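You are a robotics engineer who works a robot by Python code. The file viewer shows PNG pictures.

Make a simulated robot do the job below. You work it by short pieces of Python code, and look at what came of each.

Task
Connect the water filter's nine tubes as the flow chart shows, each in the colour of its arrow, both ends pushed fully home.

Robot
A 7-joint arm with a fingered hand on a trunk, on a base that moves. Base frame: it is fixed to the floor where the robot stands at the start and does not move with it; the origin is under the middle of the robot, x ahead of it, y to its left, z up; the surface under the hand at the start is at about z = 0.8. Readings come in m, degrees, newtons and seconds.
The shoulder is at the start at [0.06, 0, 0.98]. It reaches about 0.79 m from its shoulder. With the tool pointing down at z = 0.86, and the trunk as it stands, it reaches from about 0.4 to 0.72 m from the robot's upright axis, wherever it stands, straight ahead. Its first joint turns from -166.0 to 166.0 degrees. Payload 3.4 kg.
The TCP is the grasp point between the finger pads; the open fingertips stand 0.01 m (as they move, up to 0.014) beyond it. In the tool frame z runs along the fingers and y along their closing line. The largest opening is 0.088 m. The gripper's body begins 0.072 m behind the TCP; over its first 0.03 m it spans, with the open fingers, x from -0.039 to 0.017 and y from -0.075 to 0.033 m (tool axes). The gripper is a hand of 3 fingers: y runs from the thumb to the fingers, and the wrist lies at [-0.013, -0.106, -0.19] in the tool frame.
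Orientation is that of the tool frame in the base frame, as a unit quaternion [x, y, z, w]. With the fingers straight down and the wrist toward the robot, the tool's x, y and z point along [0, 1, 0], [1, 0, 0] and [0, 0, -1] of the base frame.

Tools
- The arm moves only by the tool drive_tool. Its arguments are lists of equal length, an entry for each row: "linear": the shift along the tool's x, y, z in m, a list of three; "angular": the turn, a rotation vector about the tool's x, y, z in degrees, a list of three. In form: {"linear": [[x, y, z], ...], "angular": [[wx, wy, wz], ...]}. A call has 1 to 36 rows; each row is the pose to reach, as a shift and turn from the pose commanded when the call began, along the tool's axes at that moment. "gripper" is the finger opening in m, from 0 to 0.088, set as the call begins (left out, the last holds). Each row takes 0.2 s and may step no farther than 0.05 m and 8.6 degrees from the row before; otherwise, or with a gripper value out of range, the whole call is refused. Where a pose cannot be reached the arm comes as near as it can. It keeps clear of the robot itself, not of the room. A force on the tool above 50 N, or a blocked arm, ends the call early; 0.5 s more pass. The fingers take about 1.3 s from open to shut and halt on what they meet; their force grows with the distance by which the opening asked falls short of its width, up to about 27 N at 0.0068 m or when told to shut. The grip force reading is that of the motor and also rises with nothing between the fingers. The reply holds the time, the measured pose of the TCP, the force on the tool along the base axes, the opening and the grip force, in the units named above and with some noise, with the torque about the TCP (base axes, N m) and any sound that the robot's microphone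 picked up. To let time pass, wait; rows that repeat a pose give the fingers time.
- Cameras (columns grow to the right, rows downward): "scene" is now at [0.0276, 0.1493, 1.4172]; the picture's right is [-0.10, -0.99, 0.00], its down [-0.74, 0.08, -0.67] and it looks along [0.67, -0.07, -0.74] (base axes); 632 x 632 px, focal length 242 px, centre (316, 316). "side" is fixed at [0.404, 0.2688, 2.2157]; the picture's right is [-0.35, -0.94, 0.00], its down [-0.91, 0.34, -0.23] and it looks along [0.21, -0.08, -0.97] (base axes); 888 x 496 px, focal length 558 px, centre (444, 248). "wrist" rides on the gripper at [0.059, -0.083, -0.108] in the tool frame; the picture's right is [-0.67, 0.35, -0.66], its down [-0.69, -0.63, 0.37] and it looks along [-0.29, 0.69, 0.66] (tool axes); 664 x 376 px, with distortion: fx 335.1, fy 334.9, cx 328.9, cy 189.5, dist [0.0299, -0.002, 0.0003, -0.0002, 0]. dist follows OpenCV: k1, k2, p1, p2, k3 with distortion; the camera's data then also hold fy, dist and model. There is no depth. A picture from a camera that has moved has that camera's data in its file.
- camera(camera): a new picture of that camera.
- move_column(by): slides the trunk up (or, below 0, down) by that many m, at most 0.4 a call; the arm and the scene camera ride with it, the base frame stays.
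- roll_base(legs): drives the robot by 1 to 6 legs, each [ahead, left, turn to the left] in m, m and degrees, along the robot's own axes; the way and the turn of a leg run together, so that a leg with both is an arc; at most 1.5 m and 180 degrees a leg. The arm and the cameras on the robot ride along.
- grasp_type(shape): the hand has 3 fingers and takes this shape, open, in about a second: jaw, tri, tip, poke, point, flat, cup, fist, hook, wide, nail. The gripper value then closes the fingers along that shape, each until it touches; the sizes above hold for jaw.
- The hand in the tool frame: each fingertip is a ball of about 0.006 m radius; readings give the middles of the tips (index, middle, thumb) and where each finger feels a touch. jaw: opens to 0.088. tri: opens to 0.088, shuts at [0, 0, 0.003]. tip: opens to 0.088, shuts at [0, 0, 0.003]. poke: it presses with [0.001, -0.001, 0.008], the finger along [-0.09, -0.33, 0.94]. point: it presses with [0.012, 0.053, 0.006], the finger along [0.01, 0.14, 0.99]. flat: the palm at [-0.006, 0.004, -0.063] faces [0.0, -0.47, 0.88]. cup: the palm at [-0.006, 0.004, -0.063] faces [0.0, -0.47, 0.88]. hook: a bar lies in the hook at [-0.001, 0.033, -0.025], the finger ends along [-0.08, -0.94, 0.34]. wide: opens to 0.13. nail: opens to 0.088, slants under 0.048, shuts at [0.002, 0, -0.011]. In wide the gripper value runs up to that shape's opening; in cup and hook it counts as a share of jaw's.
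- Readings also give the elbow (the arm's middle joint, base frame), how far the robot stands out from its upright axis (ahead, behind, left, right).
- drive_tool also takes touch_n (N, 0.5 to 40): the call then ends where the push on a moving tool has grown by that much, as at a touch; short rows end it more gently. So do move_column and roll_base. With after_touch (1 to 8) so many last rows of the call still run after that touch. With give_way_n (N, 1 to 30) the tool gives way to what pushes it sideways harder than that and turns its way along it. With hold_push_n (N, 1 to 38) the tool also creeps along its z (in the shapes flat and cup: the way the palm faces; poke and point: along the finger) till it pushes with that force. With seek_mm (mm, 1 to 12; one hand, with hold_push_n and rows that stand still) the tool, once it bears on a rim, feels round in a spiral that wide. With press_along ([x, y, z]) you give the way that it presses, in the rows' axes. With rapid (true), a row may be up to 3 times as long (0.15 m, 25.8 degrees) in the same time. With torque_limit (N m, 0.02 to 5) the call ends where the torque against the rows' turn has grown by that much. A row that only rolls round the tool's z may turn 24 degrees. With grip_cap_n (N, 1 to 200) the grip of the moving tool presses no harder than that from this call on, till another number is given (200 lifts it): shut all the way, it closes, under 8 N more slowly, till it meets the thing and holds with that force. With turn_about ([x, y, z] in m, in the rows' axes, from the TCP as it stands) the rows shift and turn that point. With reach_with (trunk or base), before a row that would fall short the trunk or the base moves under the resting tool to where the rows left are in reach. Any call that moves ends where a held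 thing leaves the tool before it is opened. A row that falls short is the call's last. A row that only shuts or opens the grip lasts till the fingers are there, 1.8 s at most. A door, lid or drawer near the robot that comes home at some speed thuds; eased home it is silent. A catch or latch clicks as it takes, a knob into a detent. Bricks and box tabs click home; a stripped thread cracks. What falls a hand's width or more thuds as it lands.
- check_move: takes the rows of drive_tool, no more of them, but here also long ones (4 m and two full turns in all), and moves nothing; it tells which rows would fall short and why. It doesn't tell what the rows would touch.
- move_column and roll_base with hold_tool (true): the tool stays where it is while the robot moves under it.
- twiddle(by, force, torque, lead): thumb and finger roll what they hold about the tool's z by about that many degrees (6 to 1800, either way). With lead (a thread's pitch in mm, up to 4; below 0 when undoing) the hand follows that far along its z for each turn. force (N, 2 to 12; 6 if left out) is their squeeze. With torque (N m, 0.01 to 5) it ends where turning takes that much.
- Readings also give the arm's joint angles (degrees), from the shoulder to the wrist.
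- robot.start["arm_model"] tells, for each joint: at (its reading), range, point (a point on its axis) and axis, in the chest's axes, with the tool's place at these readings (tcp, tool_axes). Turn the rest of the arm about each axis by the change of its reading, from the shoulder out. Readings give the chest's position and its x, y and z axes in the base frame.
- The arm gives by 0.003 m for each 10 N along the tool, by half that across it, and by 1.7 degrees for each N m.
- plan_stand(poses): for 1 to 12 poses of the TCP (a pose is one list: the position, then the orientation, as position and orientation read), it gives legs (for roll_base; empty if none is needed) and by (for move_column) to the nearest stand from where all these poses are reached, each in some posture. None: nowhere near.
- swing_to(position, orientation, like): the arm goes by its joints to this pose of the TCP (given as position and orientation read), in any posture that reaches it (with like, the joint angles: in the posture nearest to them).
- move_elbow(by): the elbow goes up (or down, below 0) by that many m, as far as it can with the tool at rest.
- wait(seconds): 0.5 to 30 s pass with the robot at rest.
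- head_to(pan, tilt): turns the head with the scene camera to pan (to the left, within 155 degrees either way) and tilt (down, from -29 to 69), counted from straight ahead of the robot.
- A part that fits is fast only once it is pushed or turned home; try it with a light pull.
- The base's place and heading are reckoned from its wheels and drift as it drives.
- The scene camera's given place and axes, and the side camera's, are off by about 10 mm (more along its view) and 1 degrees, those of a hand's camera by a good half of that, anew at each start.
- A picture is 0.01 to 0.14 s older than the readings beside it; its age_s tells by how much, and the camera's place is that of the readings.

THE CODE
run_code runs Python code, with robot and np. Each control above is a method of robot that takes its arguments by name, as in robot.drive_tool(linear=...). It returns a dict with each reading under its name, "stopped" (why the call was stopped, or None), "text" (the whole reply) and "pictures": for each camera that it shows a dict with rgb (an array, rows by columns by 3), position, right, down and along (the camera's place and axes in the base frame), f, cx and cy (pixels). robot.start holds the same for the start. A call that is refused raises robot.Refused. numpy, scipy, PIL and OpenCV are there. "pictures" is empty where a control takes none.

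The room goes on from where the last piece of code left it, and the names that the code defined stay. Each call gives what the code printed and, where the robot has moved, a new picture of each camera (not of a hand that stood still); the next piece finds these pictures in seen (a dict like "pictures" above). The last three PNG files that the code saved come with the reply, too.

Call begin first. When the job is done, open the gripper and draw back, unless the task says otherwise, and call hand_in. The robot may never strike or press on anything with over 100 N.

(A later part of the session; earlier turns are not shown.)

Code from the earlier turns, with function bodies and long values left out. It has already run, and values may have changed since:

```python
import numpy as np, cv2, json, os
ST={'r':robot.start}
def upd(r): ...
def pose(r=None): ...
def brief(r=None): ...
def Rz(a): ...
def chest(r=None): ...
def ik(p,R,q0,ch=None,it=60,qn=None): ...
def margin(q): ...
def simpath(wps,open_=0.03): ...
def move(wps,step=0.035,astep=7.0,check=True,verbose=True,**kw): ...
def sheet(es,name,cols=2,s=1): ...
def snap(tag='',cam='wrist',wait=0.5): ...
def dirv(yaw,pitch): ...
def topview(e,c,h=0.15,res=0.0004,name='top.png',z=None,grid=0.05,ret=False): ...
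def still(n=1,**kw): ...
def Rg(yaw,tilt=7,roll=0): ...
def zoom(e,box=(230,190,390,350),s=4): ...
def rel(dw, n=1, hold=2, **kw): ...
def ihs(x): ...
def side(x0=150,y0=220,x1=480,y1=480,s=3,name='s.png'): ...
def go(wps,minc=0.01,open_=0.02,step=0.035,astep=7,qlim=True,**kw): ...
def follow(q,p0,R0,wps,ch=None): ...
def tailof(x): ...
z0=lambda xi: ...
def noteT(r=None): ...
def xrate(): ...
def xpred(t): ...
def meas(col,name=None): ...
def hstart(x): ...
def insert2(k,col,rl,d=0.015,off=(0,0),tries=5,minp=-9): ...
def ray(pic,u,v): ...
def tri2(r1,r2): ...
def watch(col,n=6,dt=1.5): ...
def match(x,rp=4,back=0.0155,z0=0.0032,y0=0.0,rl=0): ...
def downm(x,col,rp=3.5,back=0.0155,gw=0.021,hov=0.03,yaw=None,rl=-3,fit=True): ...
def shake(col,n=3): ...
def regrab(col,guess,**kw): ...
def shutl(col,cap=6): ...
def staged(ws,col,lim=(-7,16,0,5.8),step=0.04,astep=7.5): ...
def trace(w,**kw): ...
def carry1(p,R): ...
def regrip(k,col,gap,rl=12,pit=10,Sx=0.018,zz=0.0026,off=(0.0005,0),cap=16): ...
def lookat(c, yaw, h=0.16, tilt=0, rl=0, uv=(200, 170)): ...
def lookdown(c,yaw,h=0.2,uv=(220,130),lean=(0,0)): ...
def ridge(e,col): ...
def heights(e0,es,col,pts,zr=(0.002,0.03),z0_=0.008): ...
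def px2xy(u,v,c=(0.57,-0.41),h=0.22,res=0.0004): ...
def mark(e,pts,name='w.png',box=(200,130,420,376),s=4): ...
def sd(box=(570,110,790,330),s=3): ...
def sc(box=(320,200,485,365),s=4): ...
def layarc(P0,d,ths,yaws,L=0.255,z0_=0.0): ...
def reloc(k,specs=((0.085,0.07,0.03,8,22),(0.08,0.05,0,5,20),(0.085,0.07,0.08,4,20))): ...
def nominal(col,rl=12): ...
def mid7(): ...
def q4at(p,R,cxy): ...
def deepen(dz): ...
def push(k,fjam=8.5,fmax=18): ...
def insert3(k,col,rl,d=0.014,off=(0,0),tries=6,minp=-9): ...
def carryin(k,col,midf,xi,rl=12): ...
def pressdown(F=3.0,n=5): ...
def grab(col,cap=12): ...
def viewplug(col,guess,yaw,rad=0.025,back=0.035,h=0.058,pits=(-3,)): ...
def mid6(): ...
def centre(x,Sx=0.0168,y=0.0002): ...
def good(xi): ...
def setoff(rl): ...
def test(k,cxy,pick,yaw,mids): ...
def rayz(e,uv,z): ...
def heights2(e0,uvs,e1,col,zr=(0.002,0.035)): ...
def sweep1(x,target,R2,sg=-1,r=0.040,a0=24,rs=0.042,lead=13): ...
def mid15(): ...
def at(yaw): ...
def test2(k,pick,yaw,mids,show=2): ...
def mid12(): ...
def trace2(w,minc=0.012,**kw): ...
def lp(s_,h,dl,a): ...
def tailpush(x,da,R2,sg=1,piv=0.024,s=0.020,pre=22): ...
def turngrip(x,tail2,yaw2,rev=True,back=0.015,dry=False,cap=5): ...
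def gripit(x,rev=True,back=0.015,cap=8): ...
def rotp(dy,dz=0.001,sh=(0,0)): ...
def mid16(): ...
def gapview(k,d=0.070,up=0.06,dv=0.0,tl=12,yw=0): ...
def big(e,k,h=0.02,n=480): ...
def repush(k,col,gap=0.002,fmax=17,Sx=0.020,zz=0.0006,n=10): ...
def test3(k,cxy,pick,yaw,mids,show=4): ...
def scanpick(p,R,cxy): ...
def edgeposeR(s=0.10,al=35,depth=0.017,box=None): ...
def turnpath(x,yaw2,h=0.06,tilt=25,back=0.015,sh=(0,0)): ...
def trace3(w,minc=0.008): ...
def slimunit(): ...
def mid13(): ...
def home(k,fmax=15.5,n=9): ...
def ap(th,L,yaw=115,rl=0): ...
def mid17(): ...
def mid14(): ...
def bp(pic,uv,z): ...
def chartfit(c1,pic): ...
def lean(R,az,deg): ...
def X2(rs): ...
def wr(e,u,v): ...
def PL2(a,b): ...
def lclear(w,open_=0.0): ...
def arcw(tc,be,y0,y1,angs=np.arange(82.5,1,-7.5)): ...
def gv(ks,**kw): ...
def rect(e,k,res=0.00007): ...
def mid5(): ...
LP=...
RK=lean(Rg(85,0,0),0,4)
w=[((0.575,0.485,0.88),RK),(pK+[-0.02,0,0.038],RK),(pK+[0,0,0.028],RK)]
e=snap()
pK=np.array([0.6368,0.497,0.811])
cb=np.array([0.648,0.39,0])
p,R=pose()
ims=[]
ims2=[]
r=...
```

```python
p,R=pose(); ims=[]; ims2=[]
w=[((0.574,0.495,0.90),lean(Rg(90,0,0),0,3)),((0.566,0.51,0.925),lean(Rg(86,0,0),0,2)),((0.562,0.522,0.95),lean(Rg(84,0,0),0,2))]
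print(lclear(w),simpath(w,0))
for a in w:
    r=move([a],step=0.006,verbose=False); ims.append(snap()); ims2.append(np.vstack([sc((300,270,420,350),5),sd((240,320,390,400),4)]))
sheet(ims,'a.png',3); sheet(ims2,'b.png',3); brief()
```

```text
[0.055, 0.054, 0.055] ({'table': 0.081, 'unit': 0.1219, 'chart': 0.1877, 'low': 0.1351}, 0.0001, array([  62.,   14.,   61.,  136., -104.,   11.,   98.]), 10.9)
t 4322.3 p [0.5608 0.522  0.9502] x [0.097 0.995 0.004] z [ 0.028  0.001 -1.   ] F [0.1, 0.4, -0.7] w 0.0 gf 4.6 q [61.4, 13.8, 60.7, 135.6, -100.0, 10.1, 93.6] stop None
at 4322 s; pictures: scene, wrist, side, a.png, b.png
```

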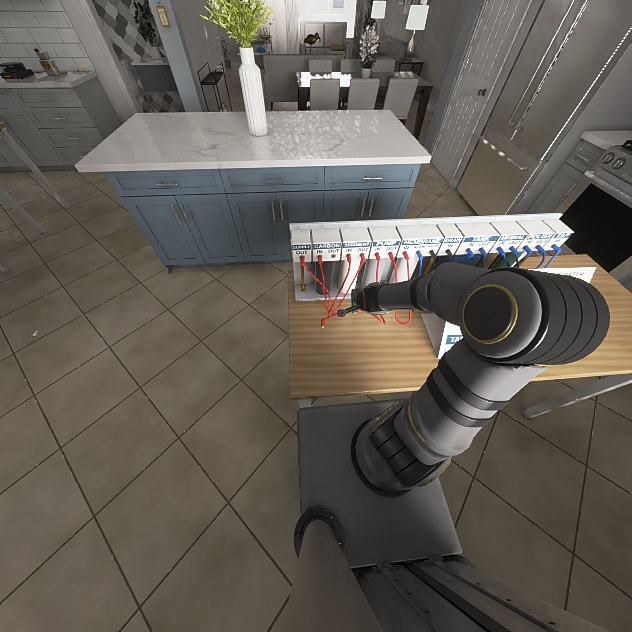

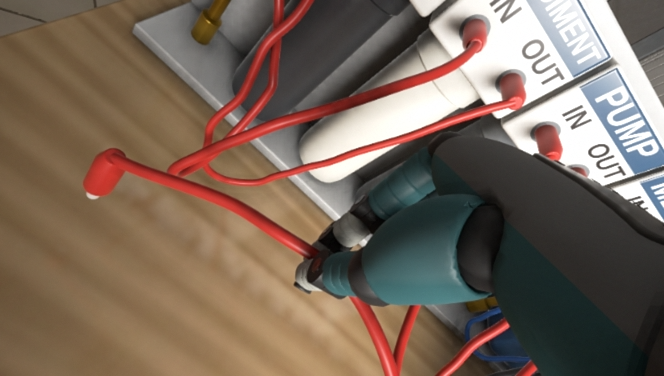

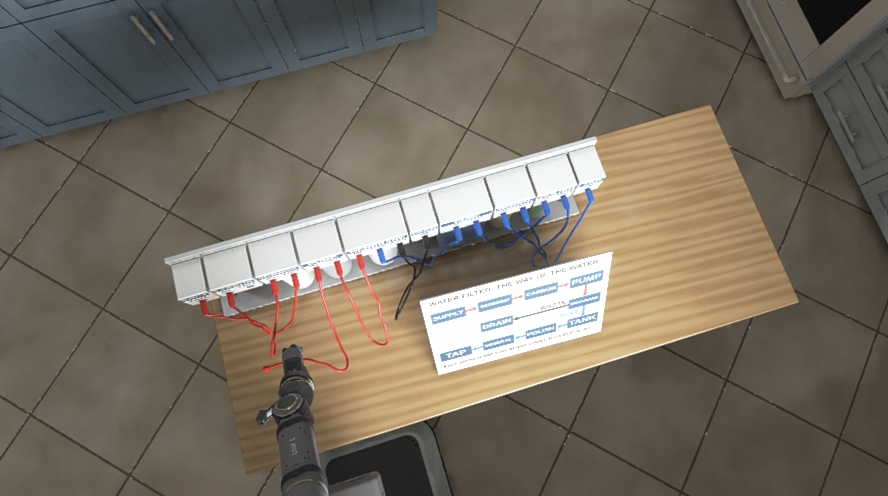

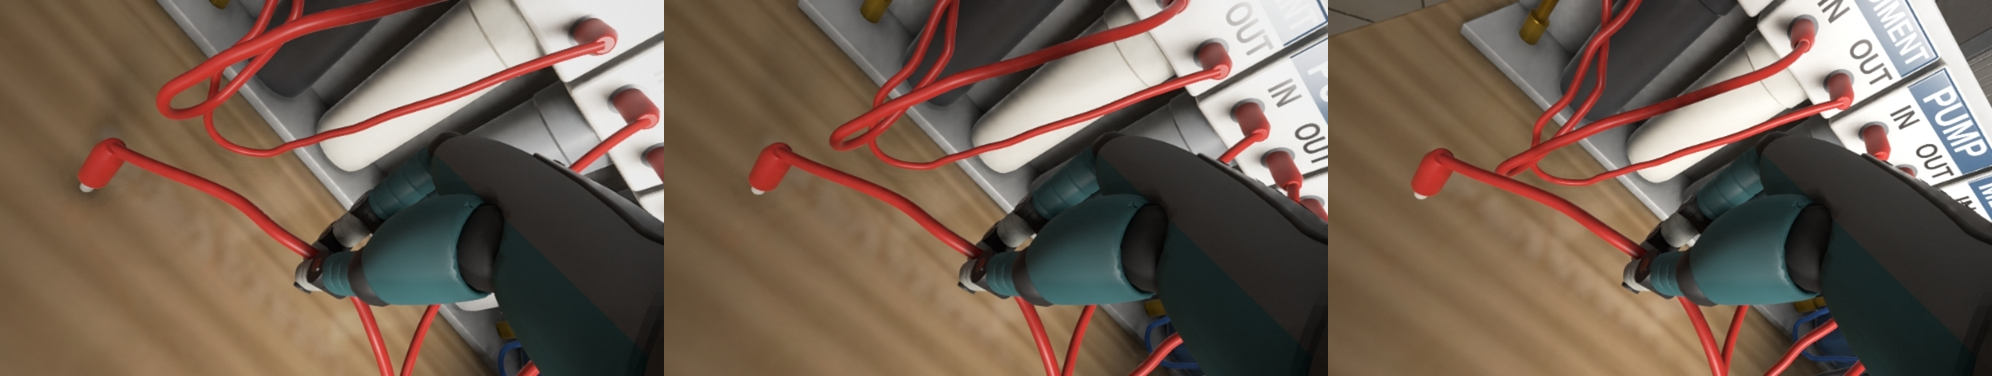

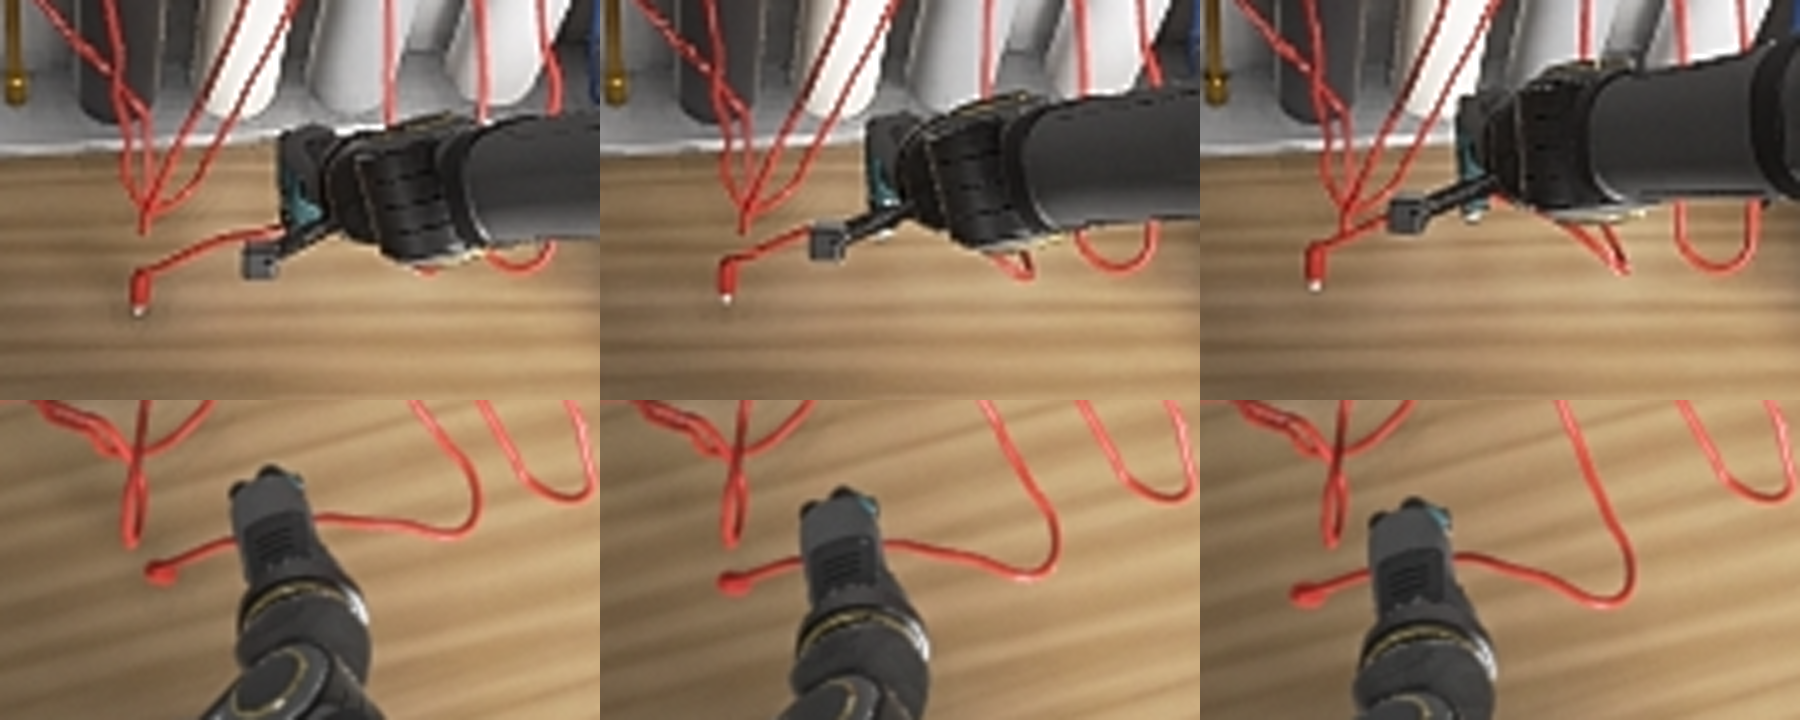

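```python
R=lean(Rg(90,0,0),0,3)
move([((0.572,0.497,0.92),R),((0.580,0.487,0.902),R)],step=0.006,verbose=False); e=snap(wait=1.0)
ims=[zoom(e,(20,60,260,240),2)]; p=np.array([0.580,0.487,0.902]); dd=dirv(25,0)
for s_,dz,dy in ((0.004,-0.008,0),(0.016,-0.014,-0.001),(0.028,-0.023,-0.003),(0.038,-0.035,-0.005),(0.045,-0.05,-0.008)):
    move([(p-dd*s_+[0,dy,dz],R)],step=0.004,verbose=False); e=snap(wait=0.3); ims.append(zoom(e,(20,60,260,240),2))
sheet(ims,'a.png',3); brief(); topview(e,(0.545,0.56),h=0.07,res=0.00025,name='b.png',grid=0.02)
```

```text
Traceback (most recent call last):
  File "code603", line 5, in <module>
    move([(p-dd*s_+[0,dy,dz],R)],step=0.004,verbose=False); e=snap(wait=0.3); ims.append(zoom(e,(20,60,260,240),2))
                                                              ~~~~^^^^^^^^^^
  File "code17", line 6, in snap
    r=upd(robot.wait(seconds=wait))
          ~~~~~~~~~~^^^^^^^^^^^^^^
Refused: 0.3 is not a number from 0.5 to 30
at 4327 s; pictures: scene, wrist, side
```

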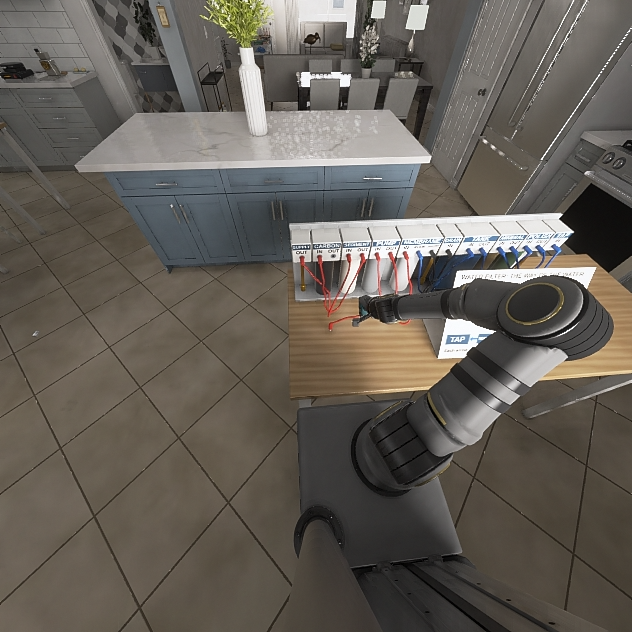

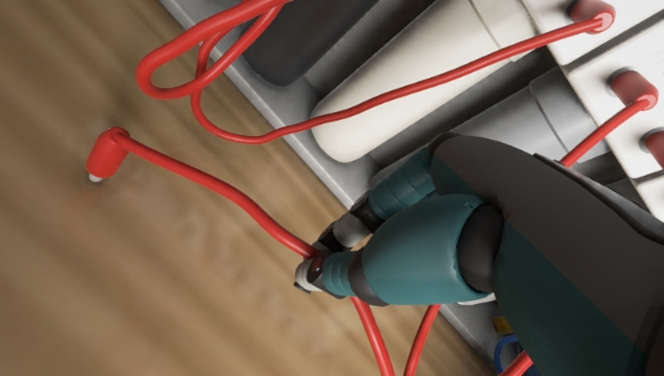

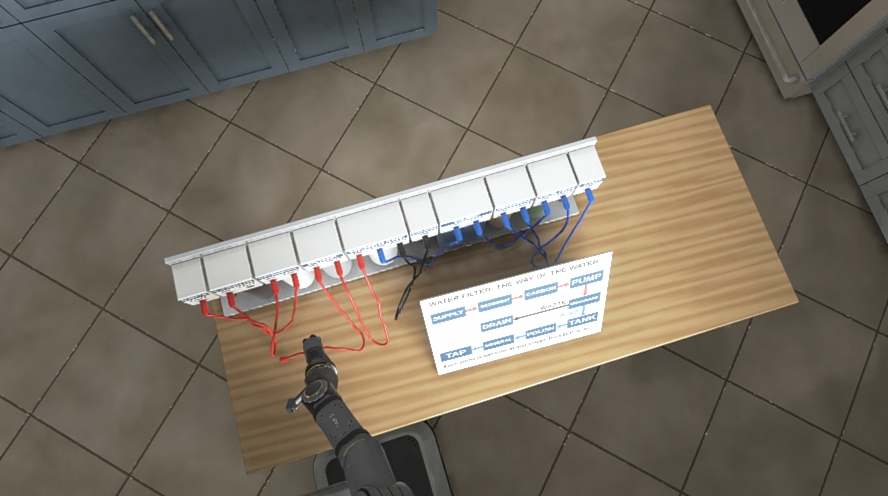

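```python
ims=[zoom(snap(),(20,60,260,240),2)]
for s_,dz,dy in ((0.012,-0.014,-0.001),(0.022,-0.02,-0.002),(0.032,-0.029,-0.004),(0.041,-0.041,-0.006),(0.047,-0.055,-0.008)):
    move([(p-dd*s_+[0,dy,dz],R)],step=0.004,verbose=False); e=snap(); ims.append(zoom(e,(20,60,260,240),2))
sheet(ims,'a.png',3); brief(); topview(e,(0.545,0.56),h=0.07,res=0.00025,name='b.png',grid=0.02)
```

```text
t 4336.2 p [0.5393 0.4599 0.8466] x [-0.003  1.    -0.001] z [ 0.058 -0.001 -0.998] F [0.3, -0.4, -0.2] w 0.0 gf 5.3 q [77.4, 51.9, 57.5, 135.6, -149.4, 25.5, 99.9] stop None
at 4336 s; pictures: scene, wrist, side, a.png, b.png
```

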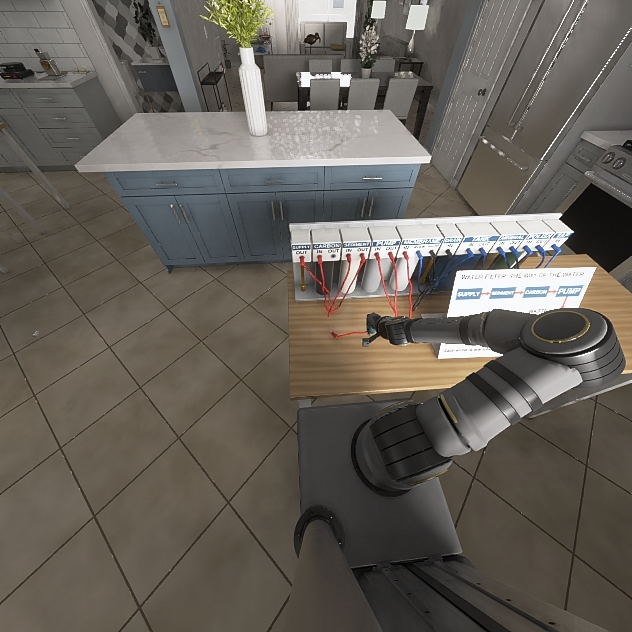

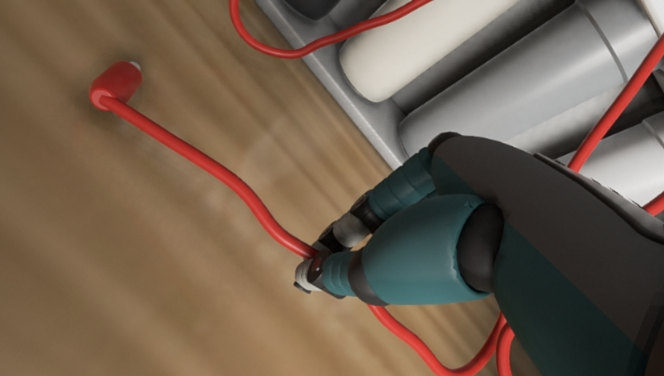

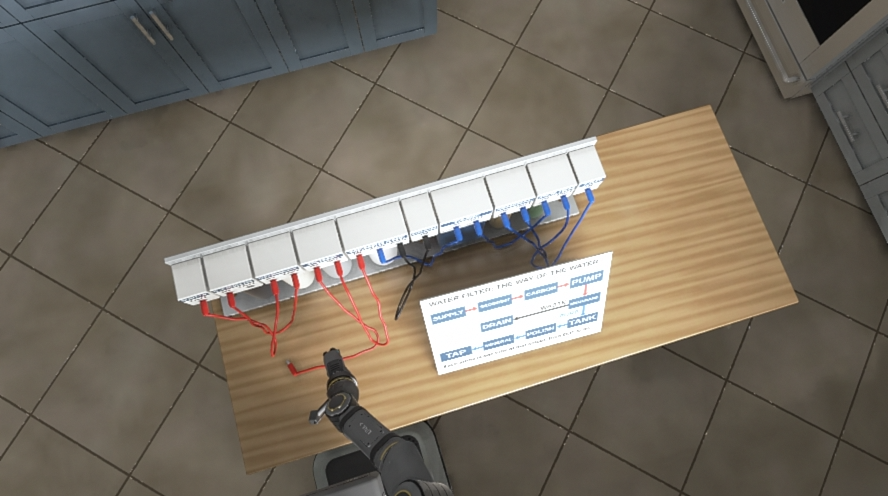

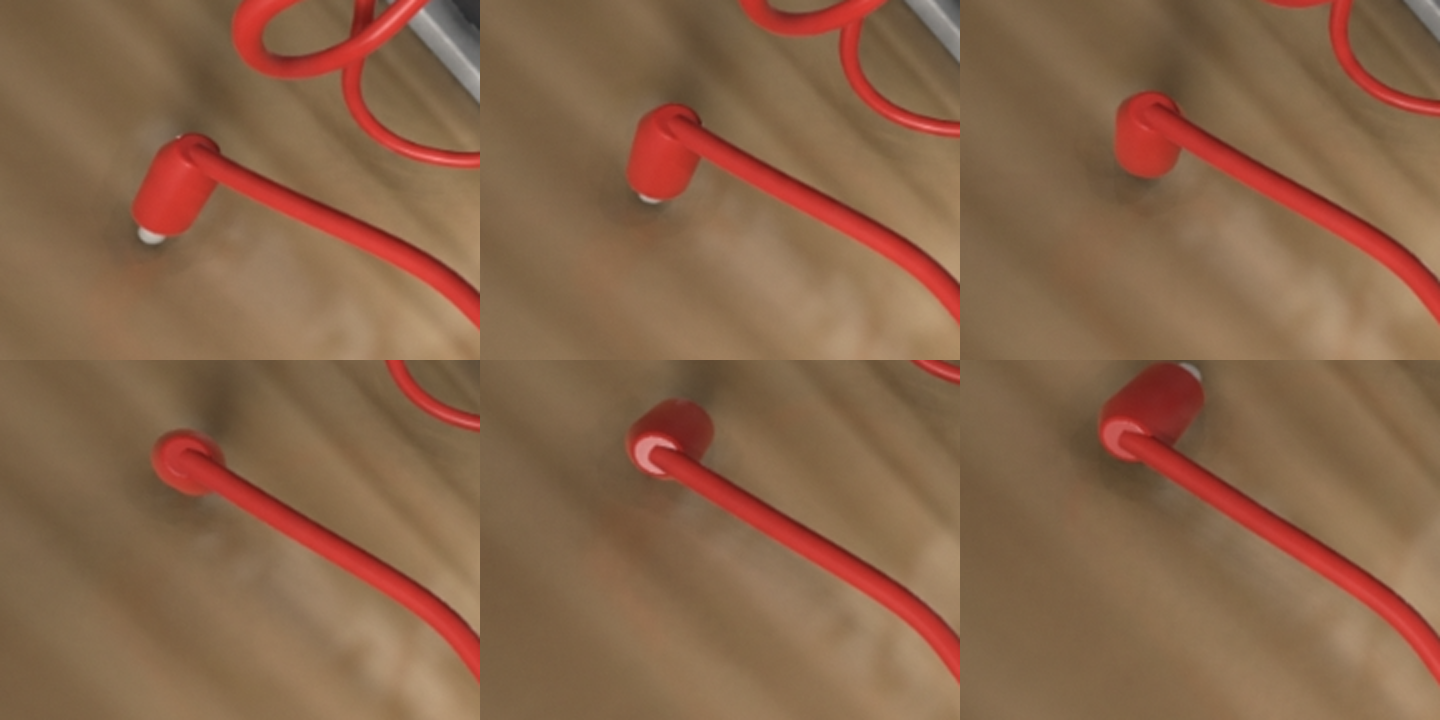

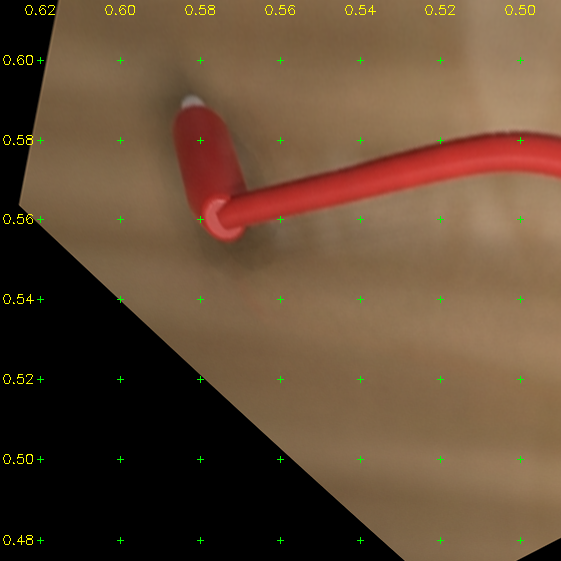

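```python
w=[((0.532,0.457,0.830),R),((0.530,0.455,0.8135),R)]; print(simpath(w,0))
move(w,step=0.004,verbose=False); e0=snap()
still(4,gripper=0.018); e1=snap(); p,R=pose()
move([(p+[0.003,0,0.01],R),(p+[0.012,0.005,0.04],R)],step=0.008,verbose=False); e=snap(wait=0.5)
sheet([e0,e1],'a.png',2); brief(); topview(e,(0.555,0.54),h=0.08,res=0.00025,name='b.png',grid=0.02)
```

```text
({'table': 0.0082, 'unit': 0.1677, 'chart': 0.1566, 'low': 0.1808}, 0.0, array([  78.,   60.,   53.,  135., -156.,   29.,   99.]), 7.5)
t 4344.4 p [0.5433 0.4611 0.8552] x [0.006 1.    0.   ] z [ 0.051 -0.    -0.999] F [-0.6, 1.4, 0.0] w 0.0183 gf 0.1 q [79.0, 53.8, 60.6, 135.0, -142.2, 26.9, 92.5] stop None
at 4345 s; pictures: scene, wrist, side, a.png, b.png
```

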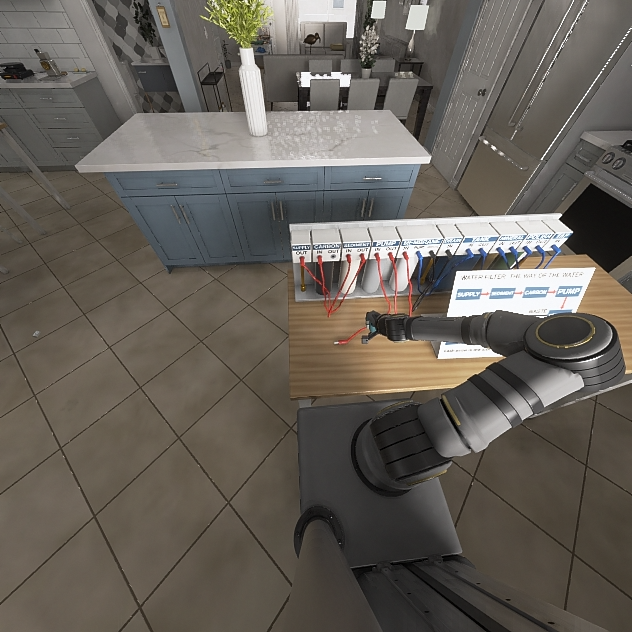

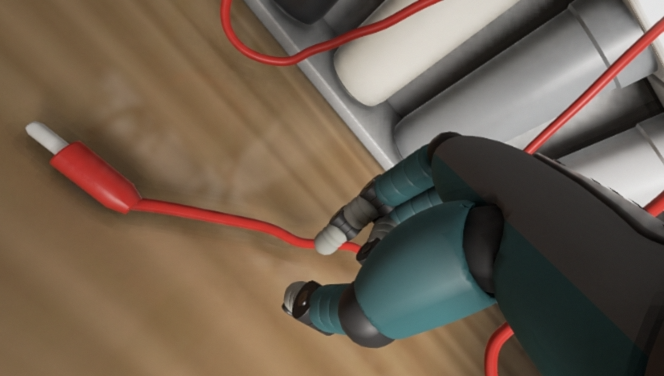

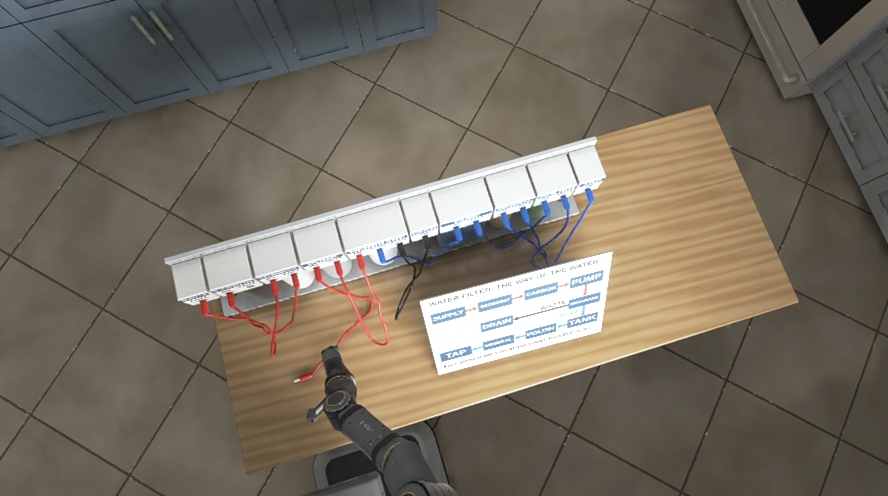

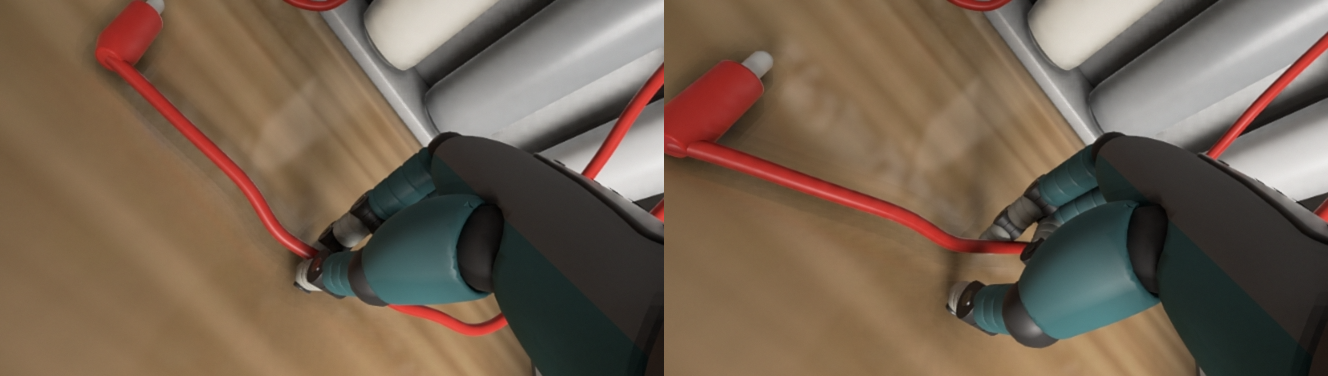

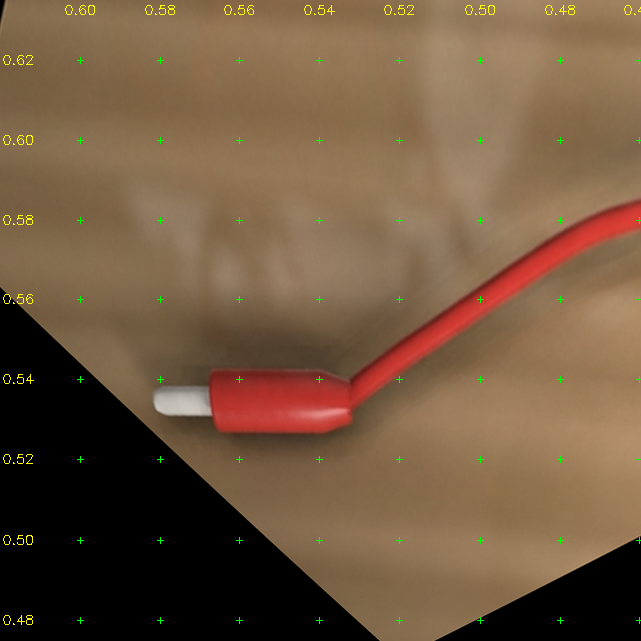

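```python
go([((0.535,0.50,0.885),Rg(78,3,0))],qlim=False); upd(robot.grasp_type(shape='jaw')); still(4,gripper=0.021)
x,e=viewplug('r',np.array([0.535,0.567]),76,rad=0.012,back=0.03); print(x,tailof(x)); brief()
x2=x.copy(); x2[4]=0; c=x[:3]-dirv(x[3],0)*0.0135; x2[3]=x[3]-8; x2[:3]=c+dirv(x2[3],0)*0.0135
turngrip(x2,tailof(x)[:2],42,rev=False,back=0.0135,dry=True)
```

```text
[  0.0416   0.549    0.5635 174.    ]
  [  0.5785   0.557    0.8072 169.6232  36.1703] -> [  0.5687   0.5622   0.8227 168.3604  40.1735] res 0.52 w 0.46 c 53.8 low 0.1
in hand S [31.5 34.1 38. ] yaw -88.0 pitch -39.7
[  0.5687   0.5622   0.8227 168.3604  40.1735] [0.5941 0.5569 0.8007]
t 4355.4 p [0.5275 0.5372 0.8579] x [0.238 0.967 0.086] z [ 0.012  0.085 -0.996] F [-0.6, -0.3, -0.6] w 0.0191 gf 0.1 q [69.0, 56.1, 66.3, 141.2, -133.5, 45.8, 109.9] stop None
-118.36043141612373 ({'table': 0.0045, 'unit': 0.092, 'chart': 0.1466, 'low': 0.1053}, 0.0, array([  38.,   77.,   62.,  112., -122.,   77.,  129.]), 6.9)
at 4356 s; pictures: scene, wrist, side, fit.png
```

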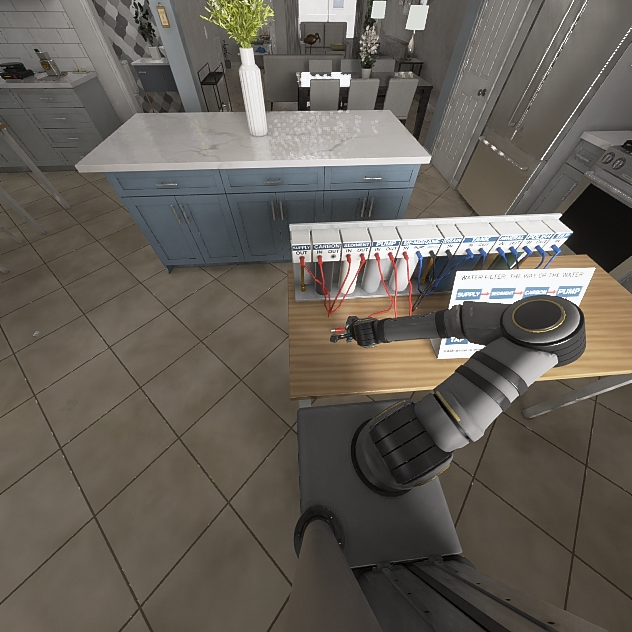

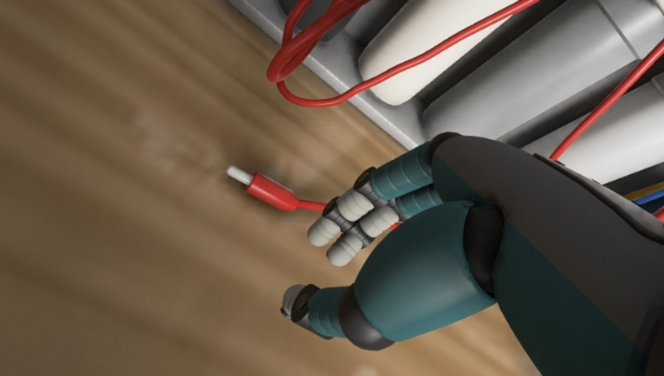

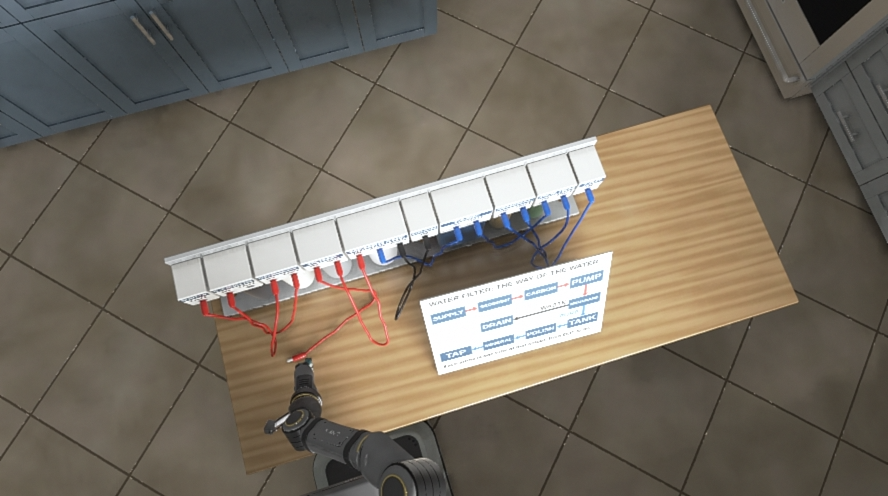

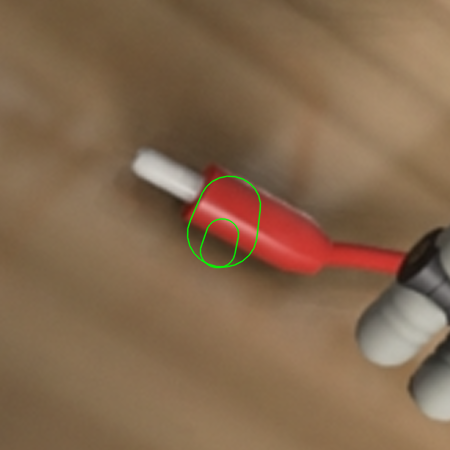

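```python
ims=[]
for i in range(3):
    e=snap(wait=4); ims.append(topview(e,(0.585,0.555),h=0.06,res=0.0003,ret=True,grid=0.02))
sheet(ims,'a.png',3); side(230,250,420,400,4,'s.png');
```

```text
at 4375 s; pictures: scene, wrist, side, a.png, s.png
```

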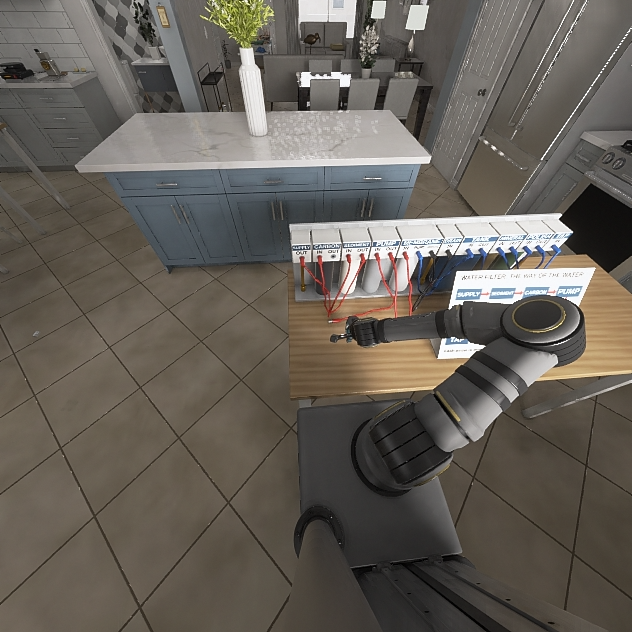

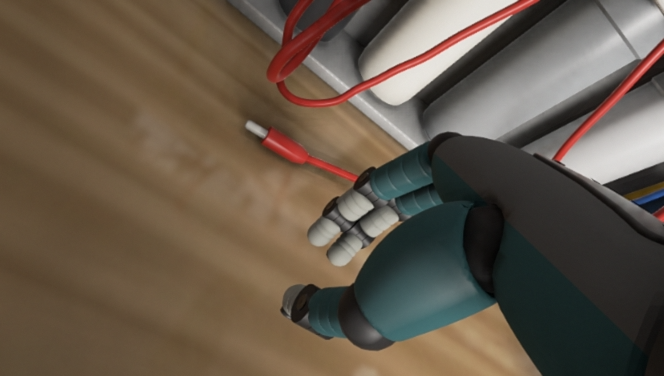

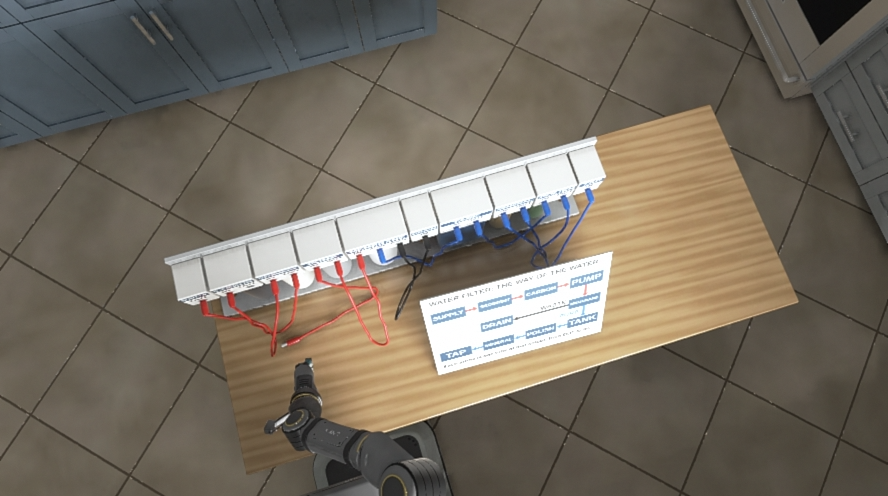

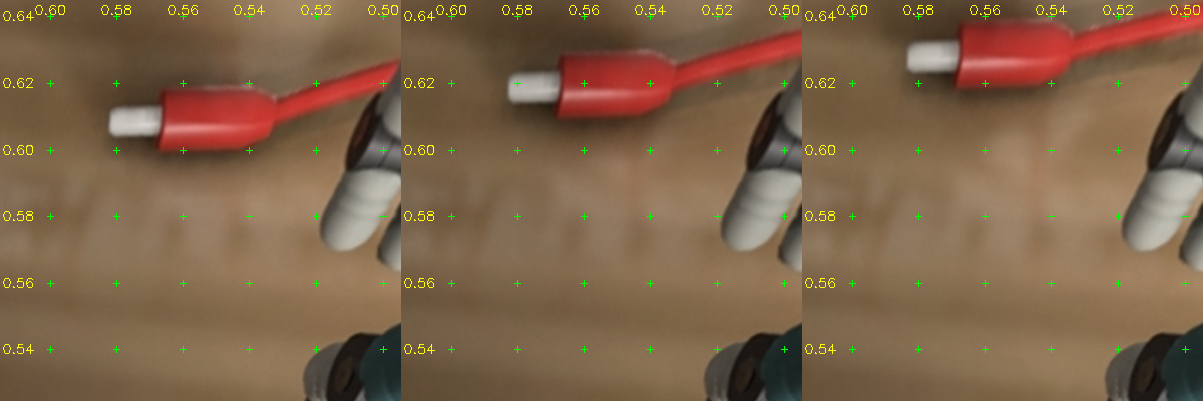

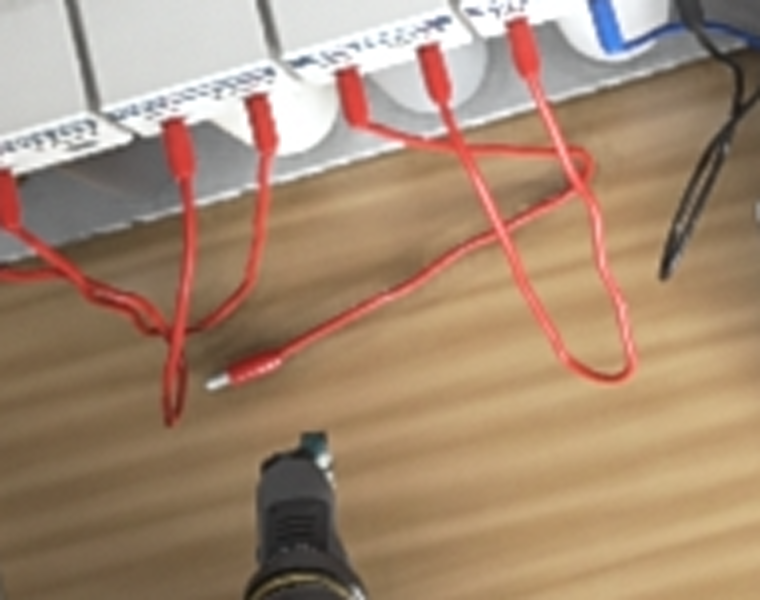

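```python
LP=LP[:-20]
RK=lean(Rg(88,0,0),0,4); pK=np.array([0.655,0.474,0.811])
w=[((0.575,0.485,0.868),RK),(pK+[-0.02,0,0.04],RK),(pK+[0,0,0.03],RK)]; print(lclear(w+[(pK,RK)],0.02),simpath(w,0.02))
upd(robot.grasp_type(shape='tip'))
r=move(w,step=0.03,gripper=0.022); e=snap(); EG=e
sheet([topview(e,(0.645,0.51),h=0.06,res=0.00025,ret=True,grid=0.02,z=z_) for z_ in (0.807,0.817)],'a.png',2)
```

```text
[0.071, 0.031, 0.021, 0.03] ({'table': 0.0349, 'unit': 0.0413, 'chart': 0.1505, 'low': 0.0544}, 0.0, array([  55.,   61.,   52.,  110., -130.,   25.,   87.]), 8.8)
t 4381.1 p [0.6518 0.4755 0.8447] x [0.038 0.999 0.008] z [ 0.072  0.006 -0.997] F [0.2, -0.4, -0.1] w 0.0235 gf 0.0 q [55.5, 59.4, 52.5, 110.9, -129.1, 24.9, 87.9] stop None
at 4383 s; pictures: scene, wrist, side, a.png
```

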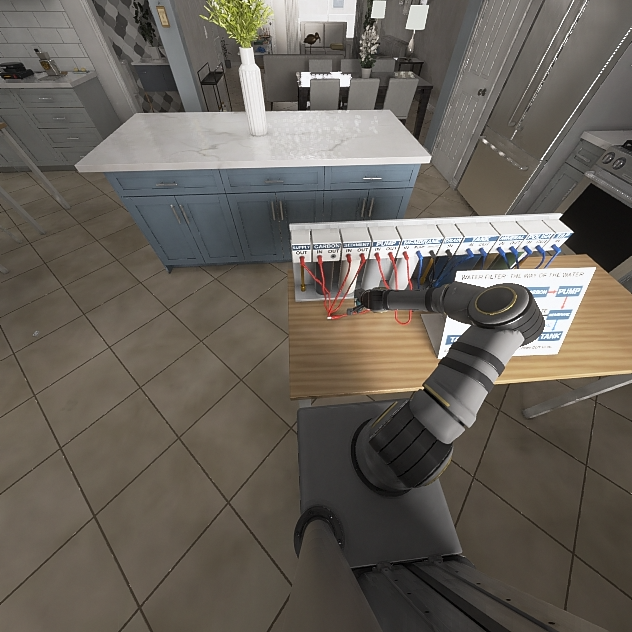

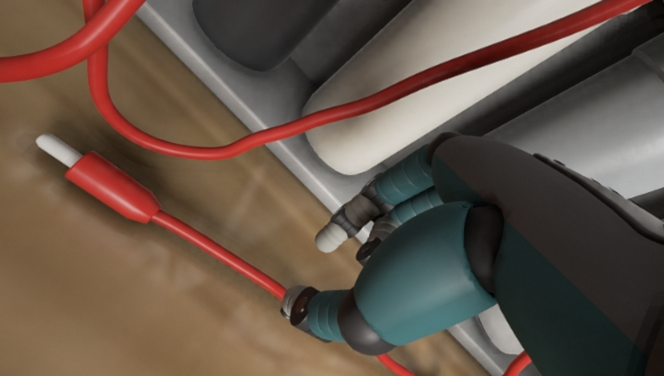

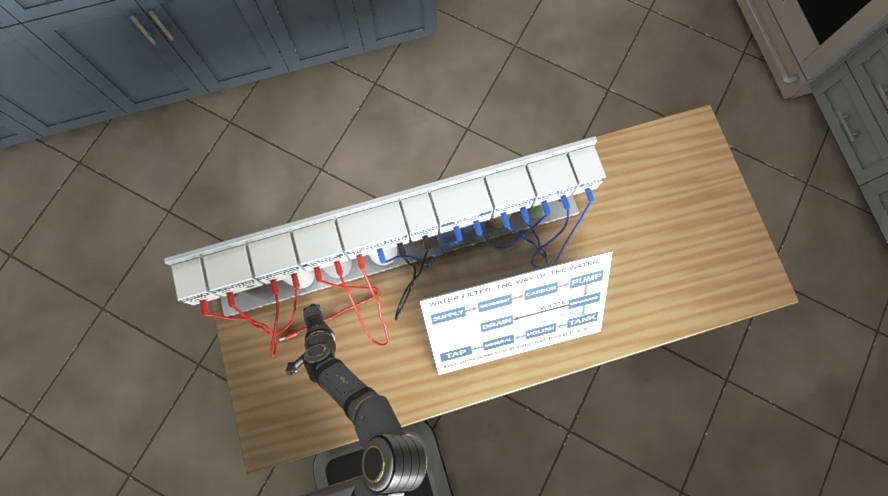

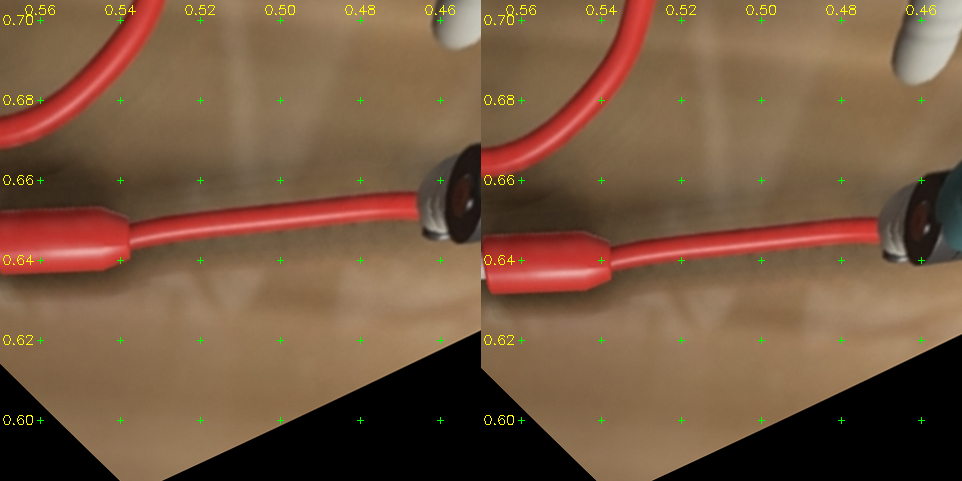

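```python
RK=lean(Rg(90,0,0),0,2); pK=np.array([0.6545,0.474,0.8075])
move([(pK+[0,0,0.012],RK)],step=0.012,verbose=False)
r=move([(pK,RK)],step=0.002,touch_n=2.0); 
if r['stopped']: rel([0,0,0.0005],1,0)
e0=snap(); r=still(4,gripper=0,grip_cap_n=5); print(r.get('touch'),r['width']); e1=snap()
r=rel([-0.01,0,0.015],4,0); e2=snap(); sheet([e0,e1,e2],'a.png',3); brief()
```

```text
t 4389.6 p [0.6541 0.4721 0.8114] x [-0.003  1.    -0.006] z [ 0.04  -0.006 -0.999] F [1.3, 0.2, 1.4] w 0.0223 gf 0.1 q [52.3, 64.1, 48.7, 106.1, -129.7, 23.2, 84.5] stop stopped in row 7: the force on the tool changed by as much as was asked; the commanded pose now lies on the row's line, as far along as the tool got
None 0.0
t 4395.9 p [0.6462 0.4717 0.8266] x [-0.003  1.    -0.004] z [ 0.027 -0.004 -1.   ] F [0.7, -0.3, 0.0] w 0.0 gf 4.9 q [53.6, 59.9, 49.4, 109.6, -126.6, 22.6, 83.9] stop None
at 4396 s; pictures: scene, wrist, side, a.png
```

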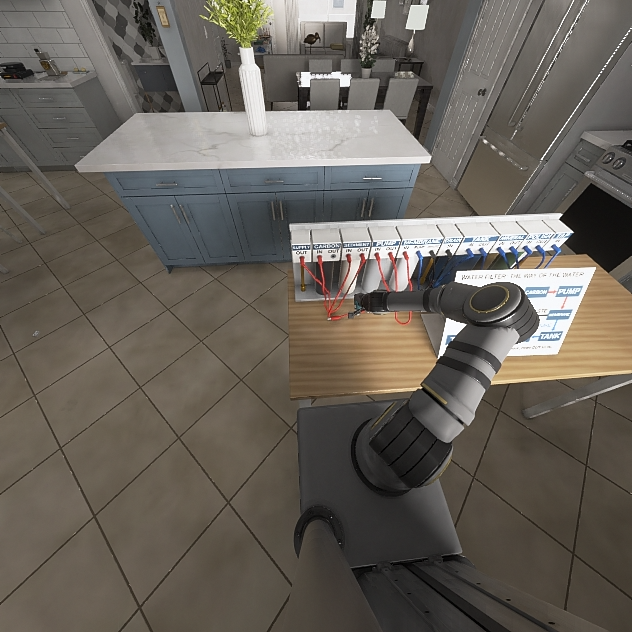

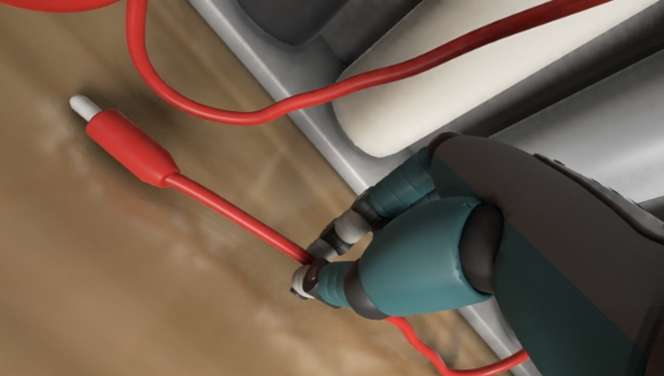

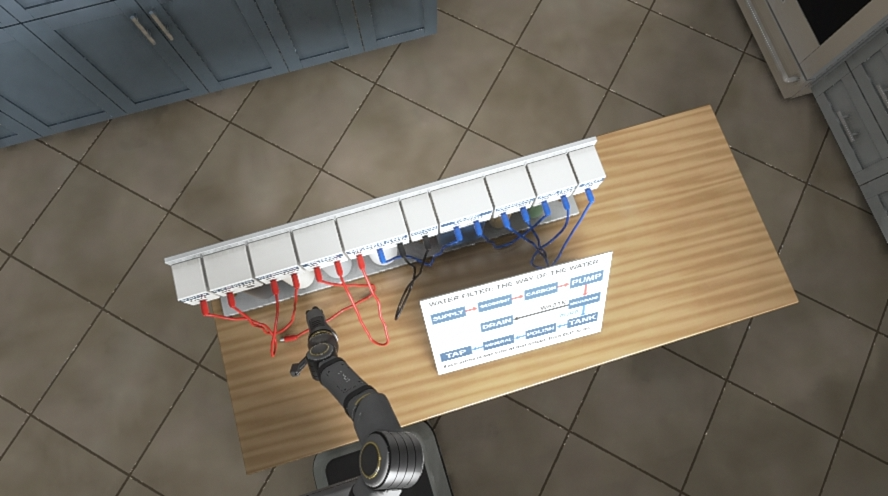

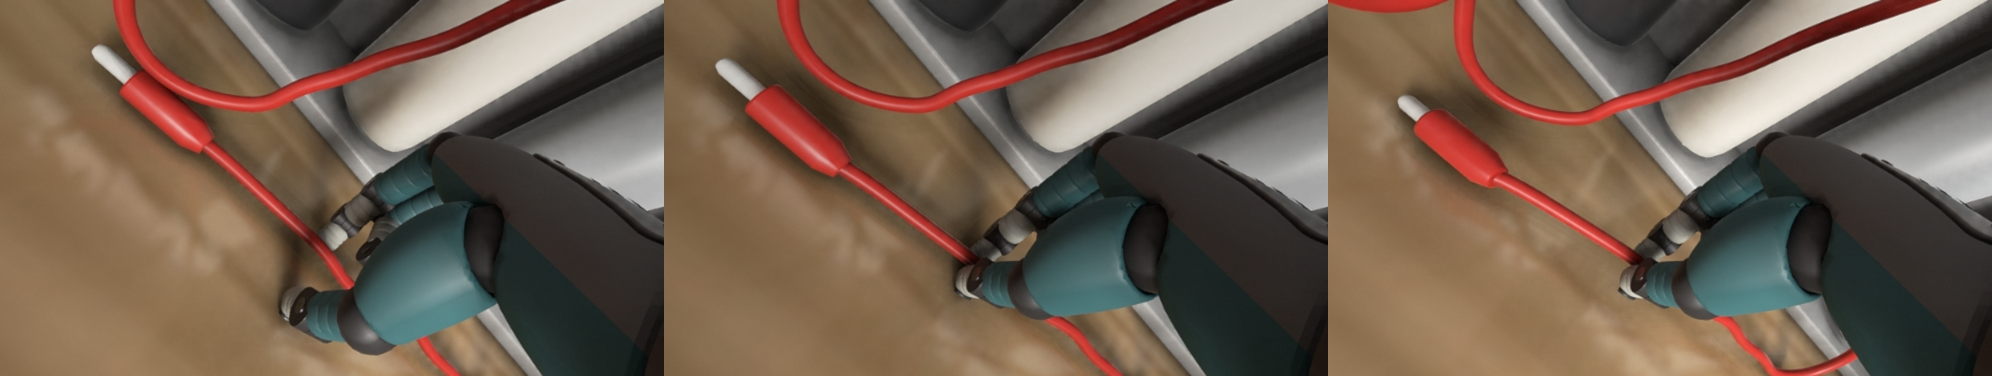

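```python
w=[((0.61,0.48,0.83),Rg(95,0,0)),((0.585,0.495,0.83),Rg(100,0,0))]; print(lclear(w),simpath(w,0)); move(w,step=0.008)
cp,cR=chest()
for cxy in ((0.109,0.55),(0.04,0.55),(0.02,0.50),(0.08,0.42)):
    ch=(np.r_[cxy,cp[2]],cR); q=np.array(ST['r']['joint angles'])
    q,er=ik(*pose(),q,ch); w=[((0.56,0.545,0.83),Rg(120,0,0)),((0.516,0.599,0.83),Rg(125,0,0))]
    qs,em=follow(q,pose()[0],pose()[1],w,ch); print(cxy,q.round(0),qs[-1].round(0),em,min(margin(a) for a in qs))
side(230,250,420,420,4,'s.png');
```

```text
[0.044, 0.061] ({'table': 0.0232, 'unit': 0.0695, 'chart': 0.1506, 'low': 0.0826}, 0.0, array([  62.,   55.,   53.,  123., -134.,   19.,   83.]), 23.8)
t 4398.3 p [0.5859 0.4969 0.8289] x [-0.172  0.985  0.001] z [ 0.007  0.002 -1.   ] F [0.5, -0.6, -0.2] w 0.0 gf 5.3 q [62.7, 56.7, 53.2, 122.9, -134.0, 20.0, 82.3] stop None
(0.109, 0.55) [  63.   57.   53.  123. -134.   20.   82.] [  61.   56.   57.  136. -141.   17.   75.] 5.430671022308413e-06 11.137673916035624
(0.04, 0.55) [  44.   55.   41.  106. -117.   11.   75.] [  47.   54.   50.  120. -122.    9.   63.] 8.060048325514122e-05 27.0896567529352
(0.02, 0.5) [  38.   58.   44.  102. -113.   17.   74.] [  39.   58.   52.  115. -116.   15.   61.] 0.00016580981160798107 32.27625576259025
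(0.08, 0.42) [  42.   65.   59.  118. -129.   38.   88.] [  35.   64.   61.  125. -131.   33.   80.] 1.1244958796071666e-05 22.205757509091526
at 4399 s; pictures: scene, wrist, side, s.png
```

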